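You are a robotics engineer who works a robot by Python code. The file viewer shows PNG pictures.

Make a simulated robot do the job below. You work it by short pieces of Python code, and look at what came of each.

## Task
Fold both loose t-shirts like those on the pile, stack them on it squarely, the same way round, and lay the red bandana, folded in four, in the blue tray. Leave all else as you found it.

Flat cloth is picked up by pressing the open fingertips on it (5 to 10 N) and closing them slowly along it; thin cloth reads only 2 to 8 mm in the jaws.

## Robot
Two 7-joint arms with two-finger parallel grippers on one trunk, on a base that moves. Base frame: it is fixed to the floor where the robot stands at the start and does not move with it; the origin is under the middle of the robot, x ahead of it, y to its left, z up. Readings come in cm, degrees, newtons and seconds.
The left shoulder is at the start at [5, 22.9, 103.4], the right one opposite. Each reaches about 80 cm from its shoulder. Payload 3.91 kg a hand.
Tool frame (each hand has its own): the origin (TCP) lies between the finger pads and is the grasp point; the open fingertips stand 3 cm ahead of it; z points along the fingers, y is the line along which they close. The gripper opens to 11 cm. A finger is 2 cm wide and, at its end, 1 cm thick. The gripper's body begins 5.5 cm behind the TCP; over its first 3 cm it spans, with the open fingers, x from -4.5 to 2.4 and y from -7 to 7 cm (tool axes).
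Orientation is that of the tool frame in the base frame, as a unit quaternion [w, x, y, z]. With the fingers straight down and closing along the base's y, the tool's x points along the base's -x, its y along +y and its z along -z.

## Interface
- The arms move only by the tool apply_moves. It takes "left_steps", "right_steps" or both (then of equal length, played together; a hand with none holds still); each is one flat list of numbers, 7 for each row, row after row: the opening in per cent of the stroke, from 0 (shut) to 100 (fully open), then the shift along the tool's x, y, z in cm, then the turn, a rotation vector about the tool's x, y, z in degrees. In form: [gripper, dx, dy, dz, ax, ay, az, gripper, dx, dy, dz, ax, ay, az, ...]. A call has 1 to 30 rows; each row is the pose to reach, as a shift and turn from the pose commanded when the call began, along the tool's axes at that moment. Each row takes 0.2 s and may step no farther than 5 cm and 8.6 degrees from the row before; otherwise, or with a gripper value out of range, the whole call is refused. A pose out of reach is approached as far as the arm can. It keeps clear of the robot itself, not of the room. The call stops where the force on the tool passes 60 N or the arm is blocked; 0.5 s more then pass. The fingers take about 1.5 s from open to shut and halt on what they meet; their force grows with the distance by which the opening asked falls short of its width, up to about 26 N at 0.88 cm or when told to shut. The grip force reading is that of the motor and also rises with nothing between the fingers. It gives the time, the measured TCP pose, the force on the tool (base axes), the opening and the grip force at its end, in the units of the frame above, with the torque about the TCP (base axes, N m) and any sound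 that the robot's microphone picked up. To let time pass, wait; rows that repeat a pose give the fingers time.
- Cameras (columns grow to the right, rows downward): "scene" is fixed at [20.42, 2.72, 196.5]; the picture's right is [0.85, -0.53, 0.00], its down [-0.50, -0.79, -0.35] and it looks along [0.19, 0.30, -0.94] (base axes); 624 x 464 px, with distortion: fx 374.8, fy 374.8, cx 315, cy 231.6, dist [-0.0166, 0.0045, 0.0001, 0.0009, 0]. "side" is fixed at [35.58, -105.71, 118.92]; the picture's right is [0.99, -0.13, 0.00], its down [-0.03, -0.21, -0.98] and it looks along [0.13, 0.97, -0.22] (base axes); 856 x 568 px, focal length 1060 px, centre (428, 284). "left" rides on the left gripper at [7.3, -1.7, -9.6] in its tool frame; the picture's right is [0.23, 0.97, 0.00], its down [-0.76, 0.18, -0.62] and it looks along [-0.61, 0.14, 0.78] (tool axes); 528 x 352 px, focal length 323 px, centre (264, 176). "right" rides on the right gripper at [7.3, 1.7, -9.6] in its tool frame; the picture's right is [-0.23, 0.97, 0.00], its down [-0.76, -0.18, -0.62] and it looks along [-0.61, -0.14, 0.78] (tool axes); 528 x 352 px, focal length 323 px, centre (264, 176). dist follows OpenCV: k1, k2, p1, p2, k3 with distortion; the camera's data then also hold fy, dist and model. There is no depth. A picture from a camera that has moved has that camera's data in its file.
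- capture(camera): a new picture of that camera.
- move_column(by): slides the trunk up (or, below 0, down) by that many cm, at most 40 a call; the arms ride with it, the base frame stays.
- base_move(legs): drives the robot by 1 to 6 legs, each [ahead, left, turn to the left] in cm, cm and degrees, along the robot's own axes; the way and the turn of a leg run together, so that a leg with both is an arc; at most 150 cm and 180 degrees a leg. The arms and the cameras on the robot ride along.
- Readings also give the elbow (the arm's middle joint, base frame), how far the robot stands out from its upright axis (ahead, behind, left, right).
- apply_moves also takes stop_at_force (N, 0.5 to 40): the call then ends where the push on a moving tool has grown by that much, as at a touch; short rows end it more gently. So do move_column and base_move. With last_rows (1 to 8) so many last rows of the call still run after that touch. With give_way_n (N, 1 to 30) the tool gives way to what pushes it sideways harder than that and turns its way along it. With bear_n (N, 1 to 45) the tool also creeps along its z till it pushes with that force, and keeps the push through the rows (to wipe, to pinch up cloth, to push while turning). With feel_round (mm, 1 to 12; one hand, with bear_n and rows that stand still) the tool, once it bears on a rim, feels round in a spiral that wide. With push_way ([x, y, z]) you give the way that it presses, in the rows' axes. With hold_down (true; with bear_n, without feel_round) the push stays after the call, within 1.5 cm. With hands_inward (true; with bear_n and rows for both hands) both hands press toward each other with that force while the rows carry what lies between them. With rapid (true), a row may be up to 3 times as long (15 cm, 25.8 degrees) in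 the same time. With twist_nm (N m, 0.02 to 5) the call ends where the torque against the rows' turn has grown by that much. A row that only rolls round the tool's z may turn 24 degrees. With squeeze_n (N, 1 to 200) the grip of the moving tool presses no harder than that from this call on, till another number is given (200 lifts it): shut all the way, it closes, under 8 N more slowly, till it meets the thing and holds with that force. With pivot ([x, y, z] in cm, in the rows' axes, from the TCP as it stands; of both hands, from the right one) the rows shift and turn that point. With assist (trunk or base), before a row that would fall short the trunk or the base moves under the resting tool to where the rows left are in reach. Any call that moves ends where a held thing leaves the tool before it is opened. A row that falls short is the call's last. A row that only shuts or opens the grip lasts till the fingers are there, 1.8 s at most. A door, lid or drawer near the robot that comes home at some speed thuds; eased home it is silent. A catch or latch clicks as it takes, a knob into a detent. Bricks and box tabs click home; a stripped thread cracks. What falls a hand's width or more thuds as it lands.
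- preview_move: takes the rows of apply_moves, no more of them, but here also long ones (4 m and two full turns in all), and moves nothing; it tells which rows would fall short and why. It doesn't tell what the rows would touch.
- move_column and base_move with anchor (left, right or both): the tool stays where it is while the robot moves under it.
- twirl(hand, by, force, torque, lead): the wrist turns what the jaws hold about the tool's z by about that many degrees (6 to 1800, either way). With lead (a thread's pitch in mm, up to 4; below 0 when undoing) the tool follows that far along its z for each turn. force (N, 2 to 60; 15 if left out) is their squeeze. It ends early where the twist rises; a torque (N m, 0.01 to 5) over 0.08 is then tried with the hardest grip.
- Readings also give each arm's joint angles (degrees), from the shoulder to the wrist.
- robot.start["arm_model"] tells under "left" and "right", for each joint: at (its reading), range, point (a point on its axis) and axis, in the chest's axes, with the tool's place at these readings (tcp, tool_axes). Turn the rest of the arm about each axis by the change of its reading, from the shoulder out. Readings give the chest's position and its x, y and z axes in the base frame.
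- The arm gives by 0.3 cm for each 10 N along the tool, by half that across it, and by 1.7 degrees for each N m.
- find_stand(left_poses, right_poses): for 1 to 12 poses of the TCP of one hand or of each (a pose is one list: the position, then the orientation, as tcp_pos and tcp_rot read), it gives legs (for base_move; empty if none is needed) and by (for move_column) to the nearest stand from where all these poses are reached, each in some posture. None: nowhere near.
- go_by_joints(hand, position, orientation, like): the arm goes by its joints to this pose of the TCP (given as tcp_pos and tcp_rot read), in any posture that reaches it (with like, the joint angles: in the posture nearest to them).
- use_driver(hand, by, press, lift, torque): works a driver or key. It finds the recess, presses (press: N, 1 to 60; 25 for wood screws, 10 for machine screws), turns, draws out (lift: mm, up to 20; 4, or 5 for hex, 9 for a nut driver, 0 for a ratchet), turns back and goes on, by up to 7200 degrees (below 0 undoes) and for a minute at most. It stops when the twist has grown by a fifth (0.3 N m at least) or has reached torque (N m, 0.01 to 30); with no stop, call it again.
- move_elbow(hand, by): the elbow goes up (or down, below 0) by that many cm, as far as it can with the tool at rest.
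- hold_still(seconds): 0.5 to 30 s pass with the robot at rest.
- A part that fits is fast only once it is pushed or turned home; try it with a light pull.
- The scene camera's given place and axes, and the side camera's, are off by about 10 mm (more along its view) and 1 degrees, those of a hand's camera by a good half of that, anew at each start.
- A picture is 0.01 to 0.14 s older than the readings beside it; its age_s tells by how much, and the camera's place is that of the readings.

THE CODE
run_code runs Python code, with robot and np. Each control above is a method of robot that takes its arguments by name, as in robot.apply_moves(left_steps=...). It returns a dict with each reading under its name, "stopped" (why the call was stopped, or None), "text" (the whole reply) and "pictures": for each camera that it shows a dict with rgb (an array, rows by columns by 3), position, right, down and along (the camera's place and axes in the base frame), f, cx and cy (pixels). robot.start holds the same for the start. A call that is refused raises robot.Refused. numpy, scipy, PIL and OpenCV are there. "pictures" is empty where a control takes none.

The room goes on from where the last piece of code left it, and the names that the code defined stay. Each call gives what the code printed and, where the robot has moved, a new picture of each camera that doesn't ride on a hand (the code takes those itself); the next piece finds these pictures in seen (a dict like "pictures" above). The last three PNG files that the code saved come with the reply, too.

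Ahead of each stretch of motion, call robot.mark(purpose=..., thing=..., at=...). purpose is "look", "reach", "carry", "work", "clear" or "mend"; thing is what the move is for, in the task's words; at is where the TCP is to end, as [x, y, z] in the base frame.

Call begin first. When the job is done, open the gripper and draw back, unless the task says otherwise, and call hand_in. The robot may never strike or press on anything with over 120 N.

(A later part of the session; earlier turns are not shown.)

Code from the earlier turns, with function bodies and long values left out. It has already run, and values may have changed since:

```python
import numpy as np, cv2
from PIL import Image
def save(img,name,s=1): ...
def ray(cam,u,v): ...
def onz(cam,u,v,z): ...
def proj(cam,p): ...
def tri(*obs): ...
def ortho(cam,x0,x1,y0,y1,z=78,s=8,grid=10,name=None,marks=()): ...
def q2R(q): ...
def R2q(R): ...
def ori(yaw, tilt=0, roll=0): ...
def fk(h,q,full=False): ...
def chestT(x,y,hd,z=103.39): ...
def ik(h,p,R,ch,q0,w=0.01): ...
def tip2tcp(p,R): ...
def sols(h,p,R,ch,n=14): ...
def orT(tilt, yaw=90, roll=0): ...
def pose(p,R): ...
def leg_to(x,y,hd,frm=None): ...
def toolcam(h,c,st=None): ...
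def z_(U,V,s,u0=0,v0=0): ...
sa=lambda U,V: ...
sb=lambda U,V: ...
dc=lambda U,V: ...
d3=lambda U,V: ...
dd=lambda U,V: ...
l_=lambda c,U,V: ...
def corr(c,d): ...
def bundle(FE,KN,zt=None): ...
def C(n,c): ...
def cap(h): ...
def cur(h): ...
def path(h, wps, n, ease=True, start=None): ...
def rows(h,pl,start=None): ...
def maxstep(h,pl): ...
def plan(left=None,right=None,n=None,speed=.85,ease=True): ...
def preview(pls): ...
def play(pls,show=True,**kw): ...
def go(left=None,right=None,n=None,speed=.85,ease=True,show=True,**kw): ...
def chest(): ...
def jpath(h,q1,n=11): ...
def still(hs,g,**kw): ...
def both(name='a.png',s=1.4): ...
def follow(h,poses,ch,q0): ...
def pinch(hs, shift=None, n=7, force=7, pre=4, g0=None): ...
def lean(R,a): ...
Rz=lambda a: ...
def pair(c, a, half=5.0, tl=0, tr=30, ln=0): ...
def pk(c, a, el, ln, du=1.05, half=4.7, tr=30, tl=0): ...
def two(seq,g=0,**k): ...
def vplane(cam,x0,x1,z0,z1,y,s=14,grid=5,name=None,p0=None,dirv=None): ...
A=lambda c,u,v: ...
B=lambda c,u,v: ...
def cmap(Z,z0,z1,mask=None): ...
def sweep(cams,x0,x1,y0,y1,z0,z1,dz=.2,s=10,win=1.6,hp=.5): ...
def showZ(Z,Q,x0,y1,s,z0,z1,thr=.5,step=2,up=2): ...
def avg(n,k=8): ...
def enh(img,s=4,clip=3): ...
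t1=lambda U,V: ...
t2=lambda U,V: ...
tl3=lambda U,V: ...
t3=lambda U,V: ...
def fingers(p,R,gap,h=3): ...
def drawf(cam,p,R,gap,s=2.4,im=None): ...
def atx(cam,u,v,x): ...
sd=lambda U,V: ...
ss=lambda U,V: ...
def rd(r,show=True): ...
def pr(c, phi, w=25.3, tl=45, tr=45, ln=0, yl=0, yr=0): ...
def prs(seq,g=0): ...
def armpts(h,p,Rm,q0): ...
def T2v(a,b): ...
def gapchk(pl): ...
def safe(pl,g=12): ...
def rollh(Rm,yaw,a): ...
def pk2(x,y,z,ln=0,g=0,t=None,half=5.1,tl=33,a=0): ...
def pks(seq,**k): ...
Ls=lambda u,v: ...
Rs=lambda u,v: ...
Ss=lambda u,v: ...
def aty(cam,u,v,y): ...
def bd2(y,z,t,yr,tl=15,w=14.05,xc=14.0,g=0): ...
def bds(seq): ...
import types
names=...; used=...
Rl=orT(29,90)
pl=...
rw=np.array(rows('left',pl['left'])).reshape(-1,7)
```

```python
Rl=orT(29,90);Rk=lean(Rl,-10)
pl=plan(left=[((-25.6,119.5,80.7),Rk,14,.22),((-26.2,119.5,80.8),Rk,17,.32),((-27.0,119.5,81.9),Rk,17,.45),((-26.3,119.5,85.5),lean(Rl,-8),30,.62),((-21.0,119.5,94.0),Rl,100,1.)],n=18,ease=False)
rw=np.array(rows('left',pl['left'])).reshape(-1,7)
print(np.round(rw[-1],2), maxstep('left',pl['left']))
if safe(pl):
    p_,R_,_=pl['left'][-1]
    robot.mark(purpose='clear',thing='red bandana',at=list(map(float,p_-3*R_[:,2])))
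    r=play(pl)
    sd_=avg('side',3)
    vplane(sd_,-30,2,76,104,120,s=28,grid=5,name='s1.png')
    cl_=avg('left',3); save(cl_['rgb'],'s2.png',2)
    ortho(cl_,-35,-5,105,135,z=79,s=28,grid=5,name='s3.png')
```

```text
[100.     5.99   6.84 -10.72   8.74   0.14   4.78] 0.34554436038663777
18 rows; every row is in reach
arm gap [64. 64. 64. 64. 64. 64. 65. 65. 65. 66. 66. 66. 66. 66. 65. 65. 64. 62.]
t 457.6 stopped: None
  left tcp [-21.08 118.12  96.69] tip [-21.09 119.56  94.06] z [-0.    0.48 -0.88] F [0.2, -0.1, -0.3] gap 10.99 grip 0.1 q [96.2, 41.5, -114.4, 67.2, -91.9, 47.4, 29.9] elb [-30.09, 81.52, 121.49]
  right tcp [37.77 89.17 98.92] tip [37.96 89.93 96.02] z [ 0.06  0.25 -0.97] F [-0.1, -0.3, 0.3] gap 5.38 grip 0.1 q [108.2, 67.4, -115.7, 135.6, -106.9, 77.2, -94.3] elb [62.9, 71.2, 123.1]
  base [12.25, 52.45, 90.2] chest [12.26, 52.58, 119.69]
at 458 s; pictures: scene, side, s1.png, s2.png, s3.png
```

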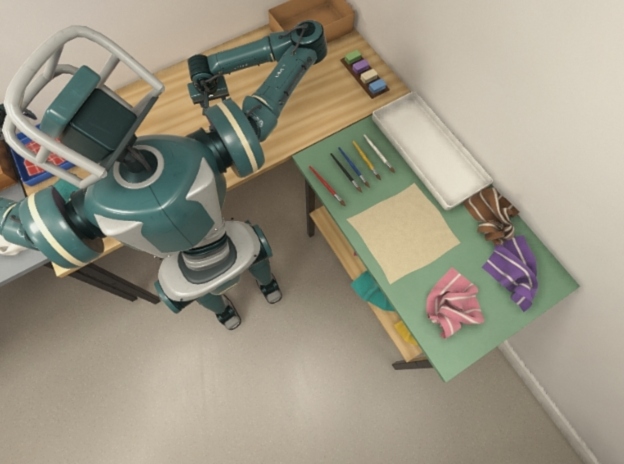

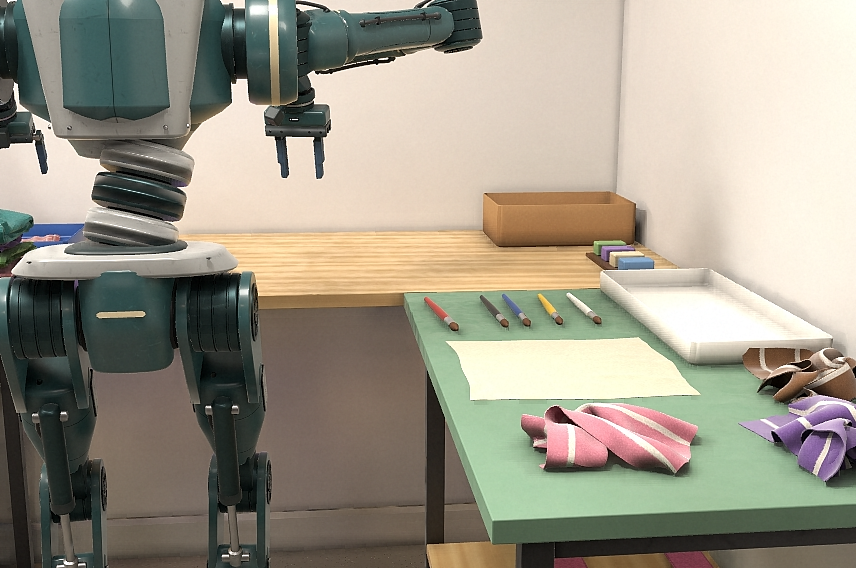

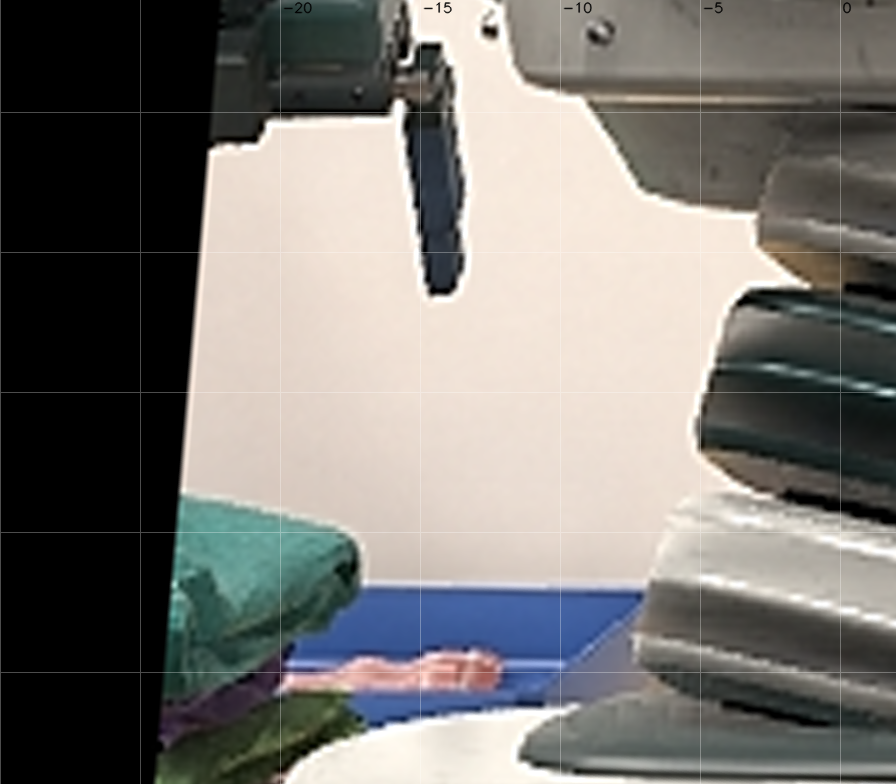

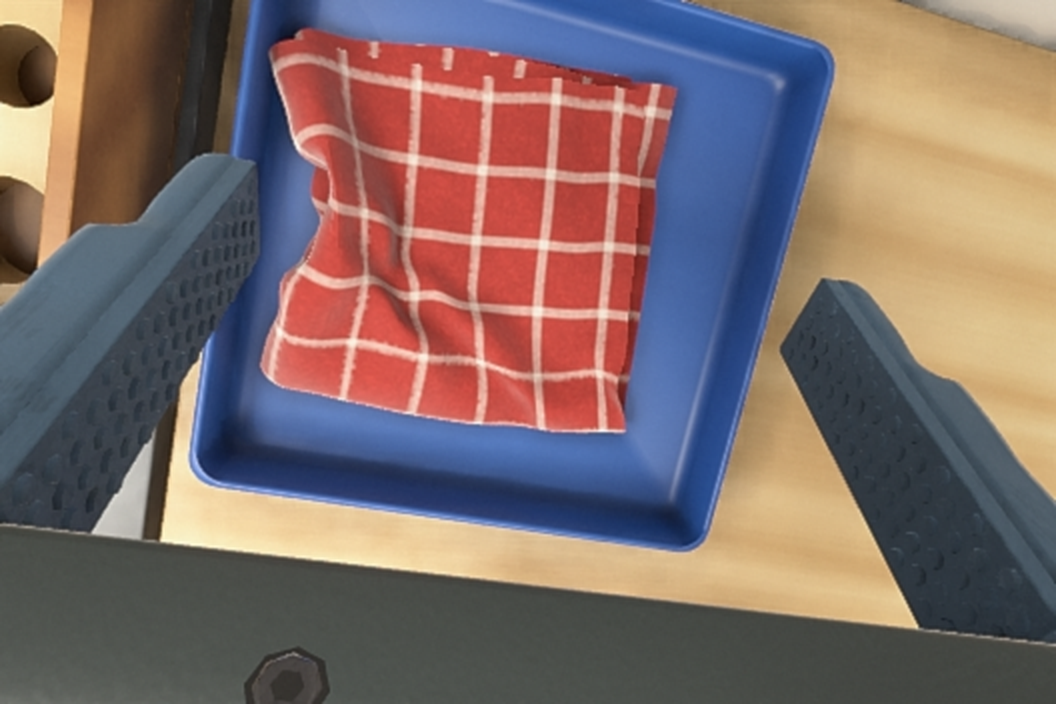

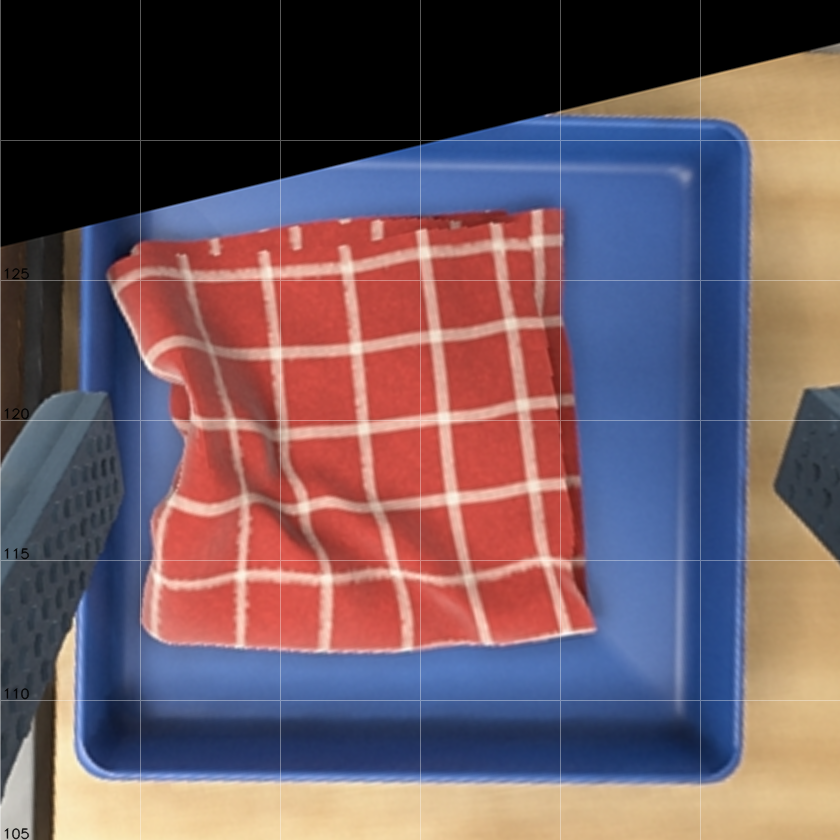

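```python
cl_=avg('left',8)
im=cl_['rgb']
crop=im[5:230,120:355]
Image.fromarray(cv2.resize(crop,None,fx=4.5,fy=4.5,interpolation=cv2.INTER_LANCZOS4)).save('s1.png')
crop=im[15:130,240:355]
Image.fromarray(cv2.resize(crop,None,fx=9,fy=9,interpolation=cv2.INTER_LANCZOS4)).save('s2.png')
sd_=avg('side',8)
crop=sd_['rgb'][195:285,0:110]
Image.fromarray(cv2.resize(crop,None,fx=10,fy=10,interpolation=cv2.INTER_LANCZOS4)).save('s3.png')
```

```text
at 458 s; pictures: s1.png, s2.png, s3.png
```

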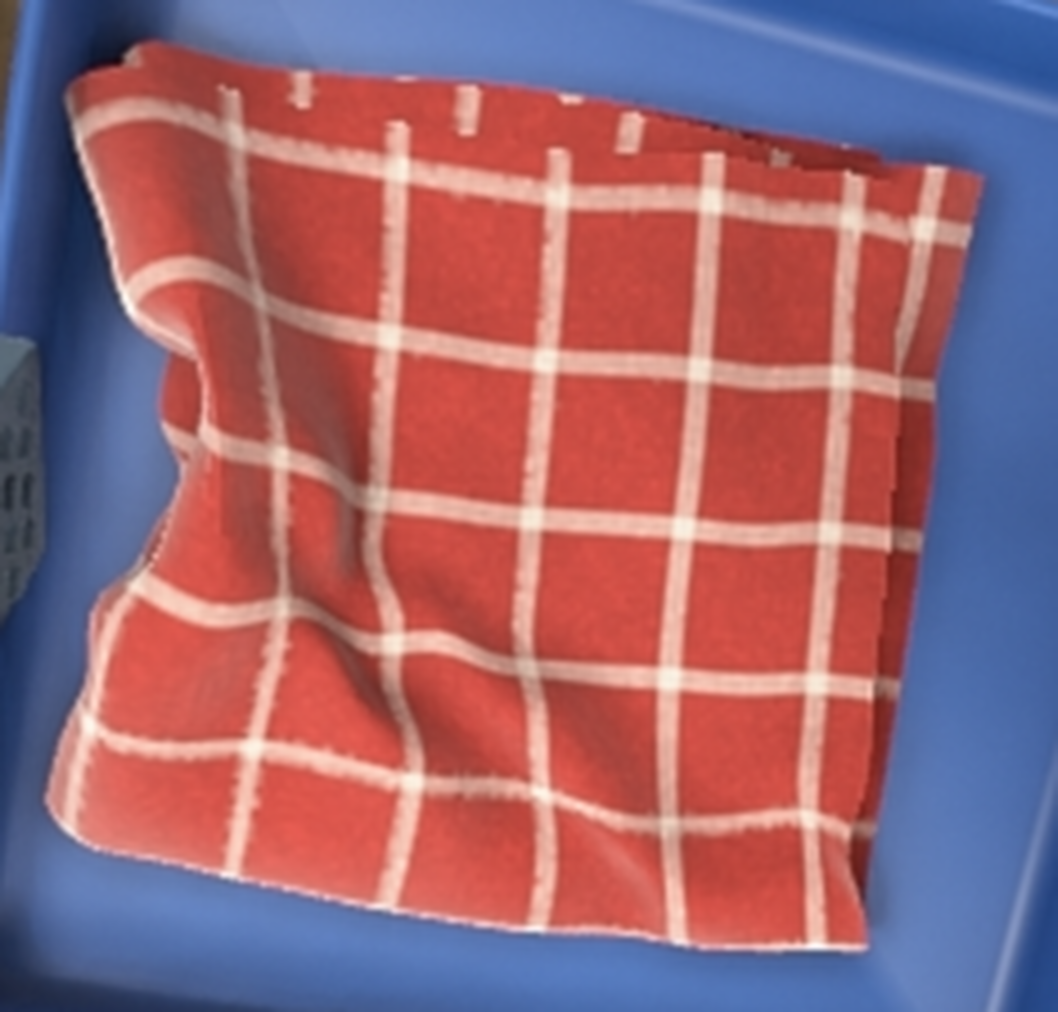

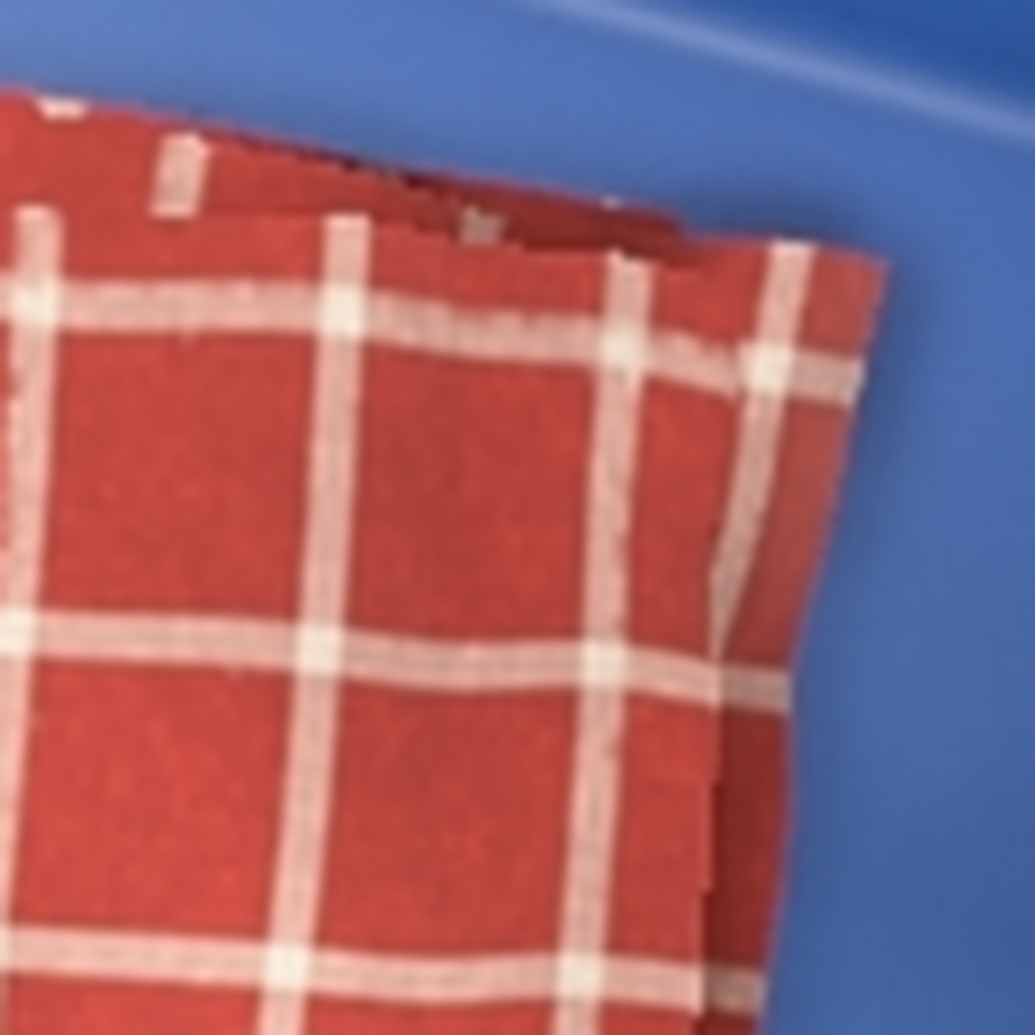

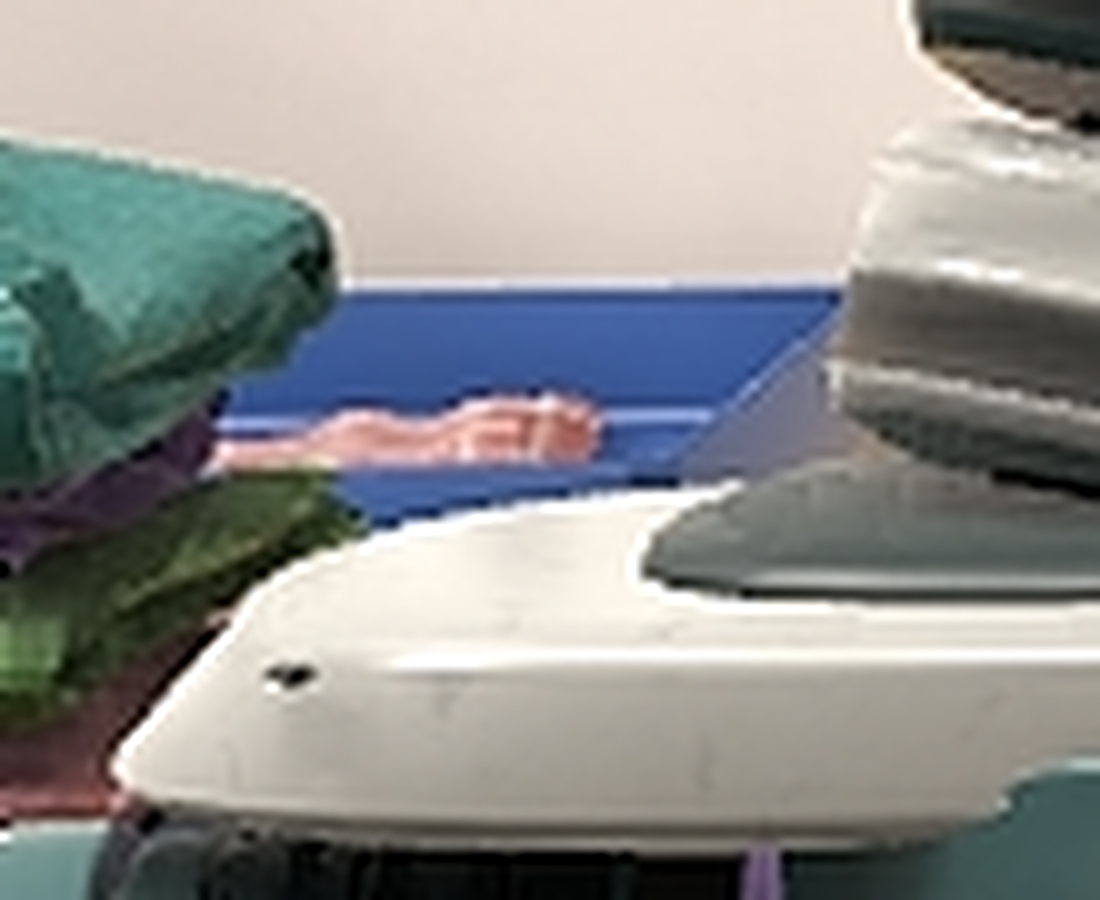

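```python
pr,Rr=cur('right')
pl=plan(left=[((-19.0,113.0,101.5),orT(28,90),100),((-14.0,94.0,108.0),orT(22,90),100)],right=[(pr,Rr,100)],n=14)
rw=np.array(rows('left',pl['left'])).reshape(-1,7)
print(np.round(rw[-1],2), maxstep('left',pl['left']))
if safe(pl):
    p_,R_,_=pl['left'][-1]
    robot.mark(purpose='clear',thing='red bandana',at=list(map(float,p_-3*R_[:,2])))
    r=play(pl)
    cl_=avg('left',4); save(cl_['rgb'],'s2.png',2)
    ortho(cl_,-40,0,70,110,z=89,s=22,grid=5,name='s3.png')
```

```text
[100.   -15.39   6.93 -24.51  -0.14  -6.74   0.3 ] 0.5733061743741276
14 rows; every row is in reach
arm gap [62. 62. 61. 60. 59. 58. 57. 56. 55. 54. 53. 52. 51. 51.]
t 460.9 stopped: None
  left tcp [-14.11  92.88 110.71] tip [-14.1   94.01 107.93] z [ 0.    0.38 -0.93] F [0.1, 0.1, 0.0] gap 10.99 grip 0.0 q [127.1, 67.5, -112.6, 129.1, -91.0, 79.2, 60.0] elb [-38.69, 68.42, 127.19]
  right tcp [37.81 89.16 98.93] tip [38.   89.91 96.03] z [ 0.06  0.25 -0.97] F [0.2, 0.2, 0.1] gap 10.99 grip 0.2 q [108.1, 67.5, -115.6, 135.6, -106.7, 77.2, -94.5] elb [62.88, 71.1, 123.1]
  base [12.25, 52.45, 90.2] chest [12.26, 52.58, 119.68]
at 461 s; pictures: scene, side, s2.png, s3.png
```

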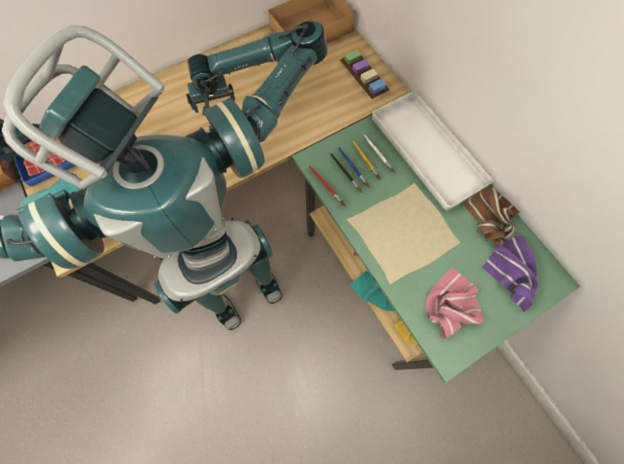

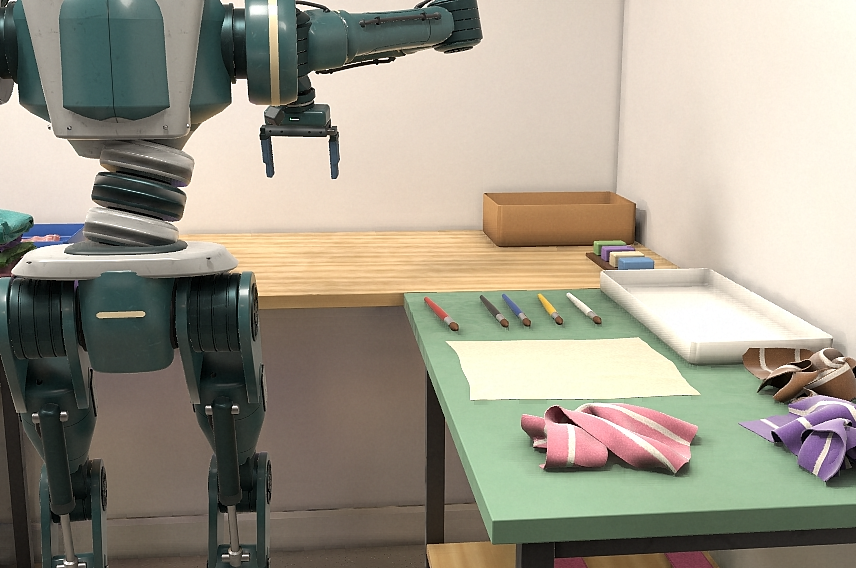

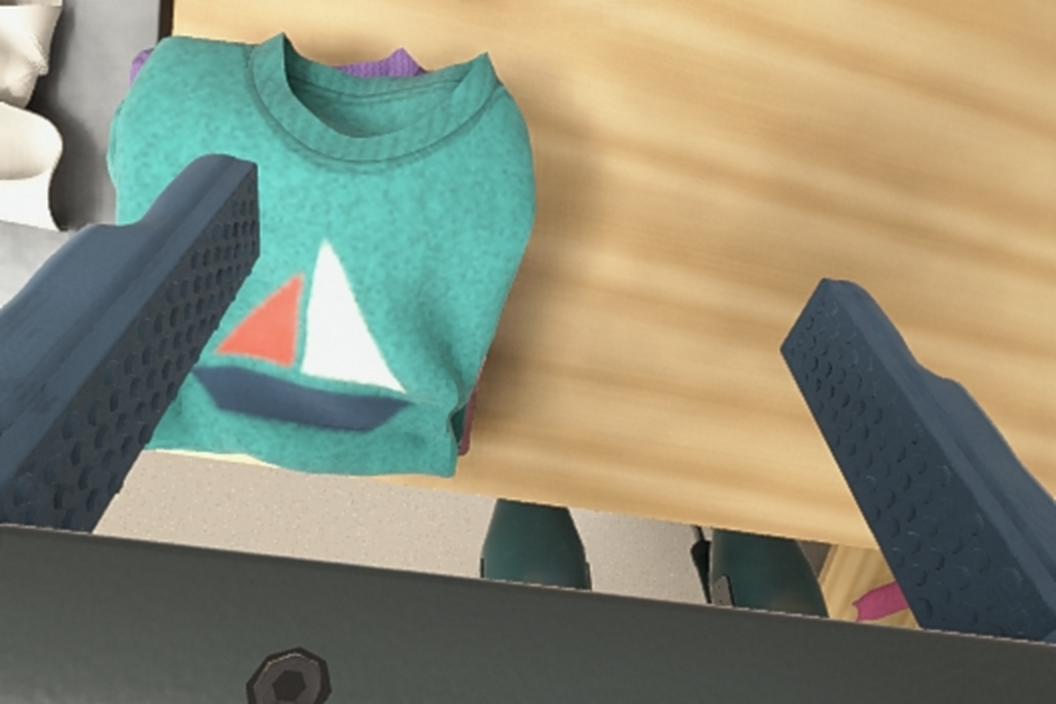

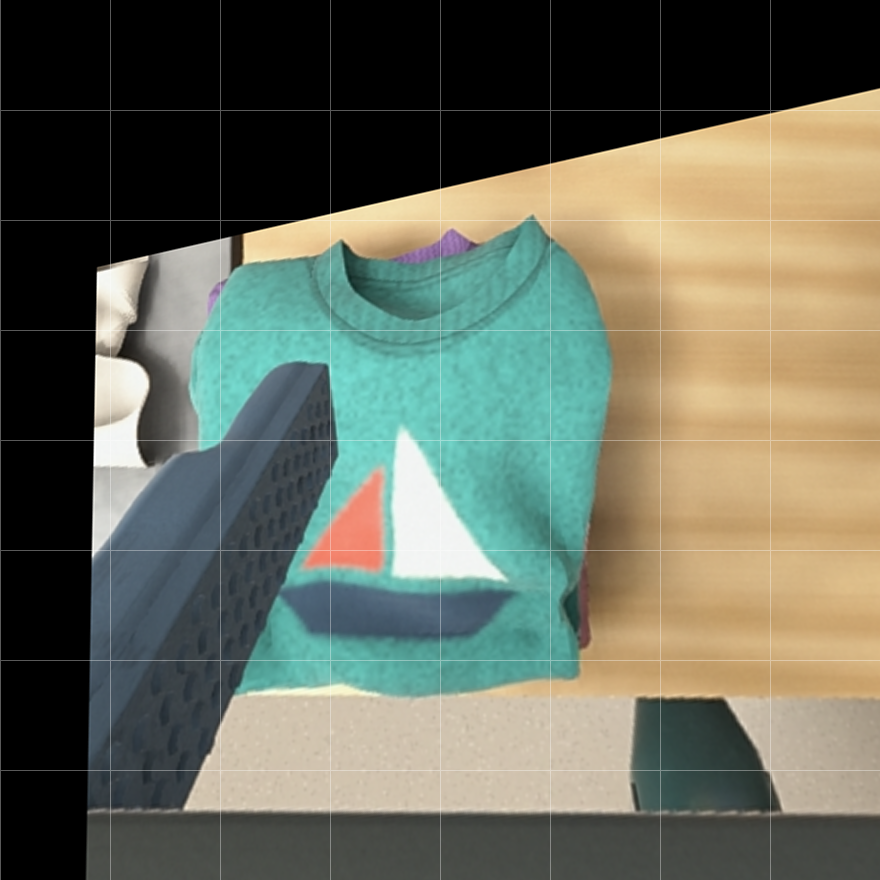

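```python
a0=robot.start['pictures']['scene']['rgb'];a1=avg('scene',4)['rgb']
Image.fromarray(cv2.resize(np.hstack([a0,a1]),None,fx=1.4,fy=1.4,interpolation=cv2.INTER_CUBIC)).save('s1.png')
b0=robot.start['pictures']['side']['rgb'];b1=avg('side',4)['rgb']
Image.fromarray(np.hstack([b0,b1])).save('s2.png')
d0=np.abs(a0.astype(int)-a1.astype(int)).max(-1);d1=np.abs(b0.astype(int)-b1.astype(int)).max(-1)
d0=cv2.resize(np.clip(d0*3,0,255).astype(np.uint8),(int(624*568/464),568))
Image.fromarray(np.hstack([d0,np.clip(d1*3,0,255).astype(np.uint8)])).save('s3.png')
```

```text
at 461 s; pictures: s1.png, s2.png, s3.png
```

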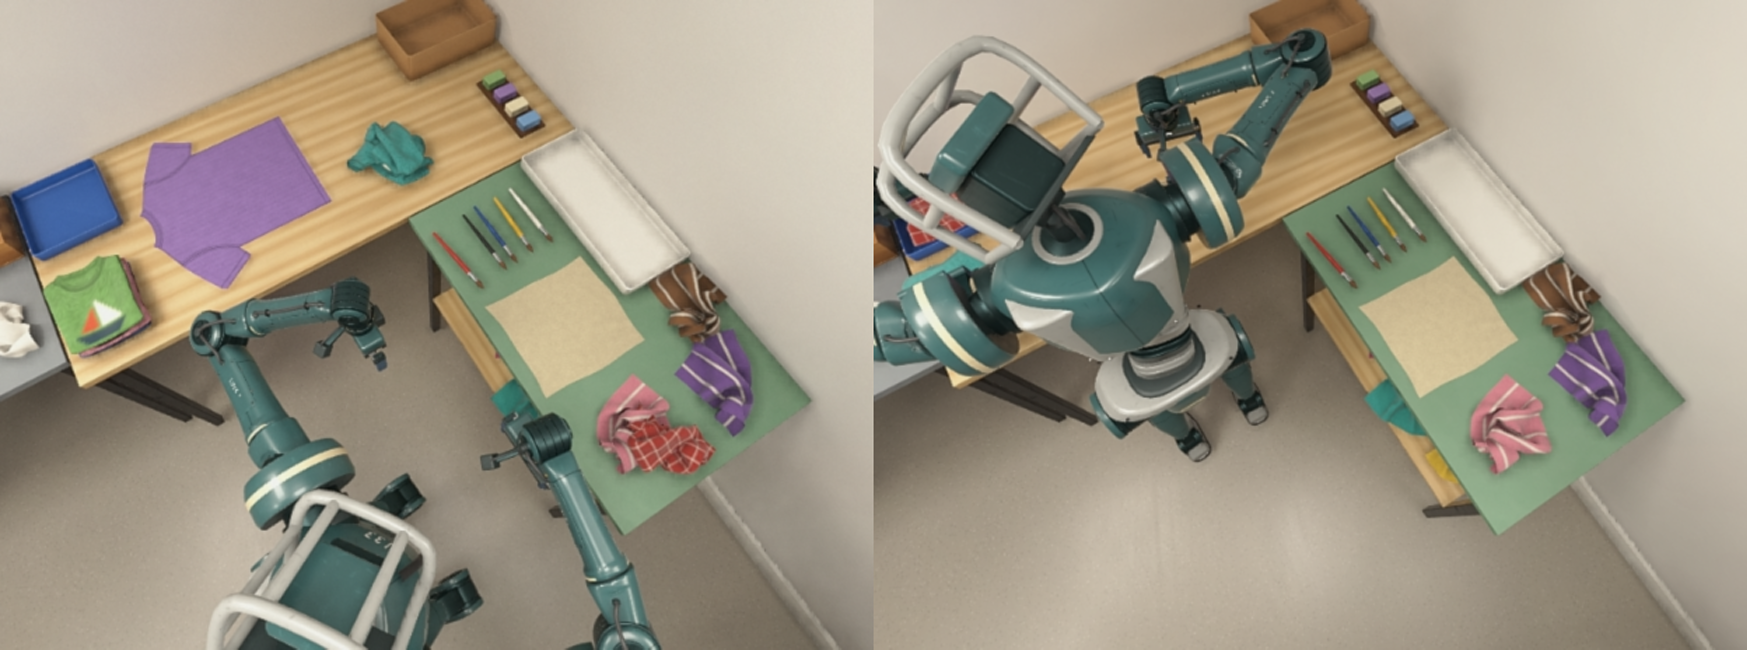

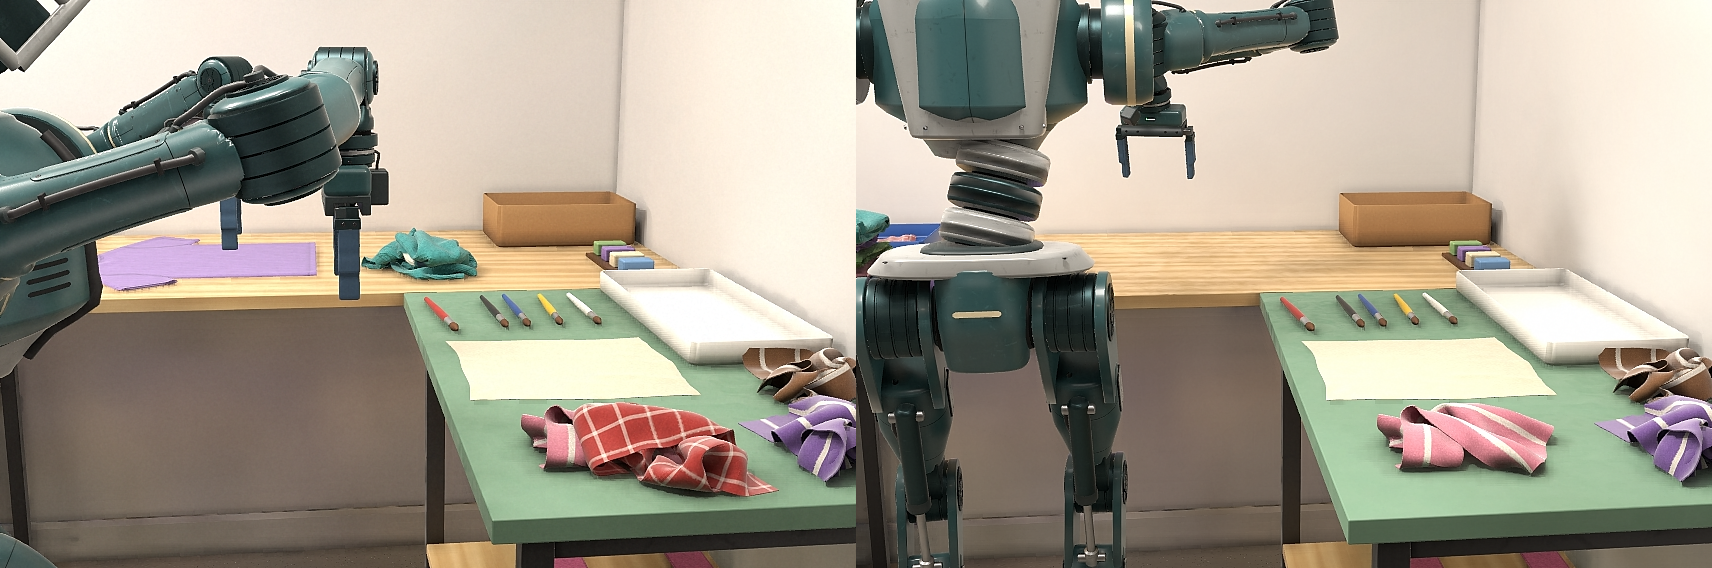

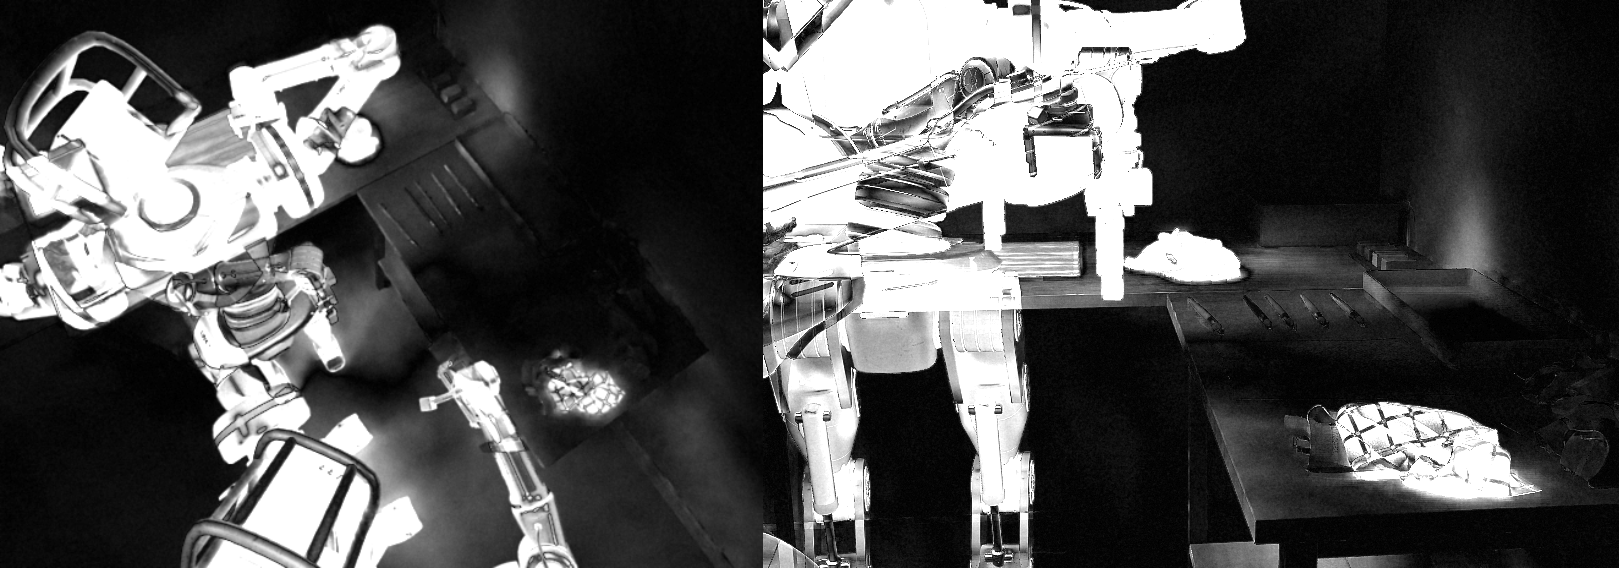

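Request:
hand_in()

```text
Handed in.
```

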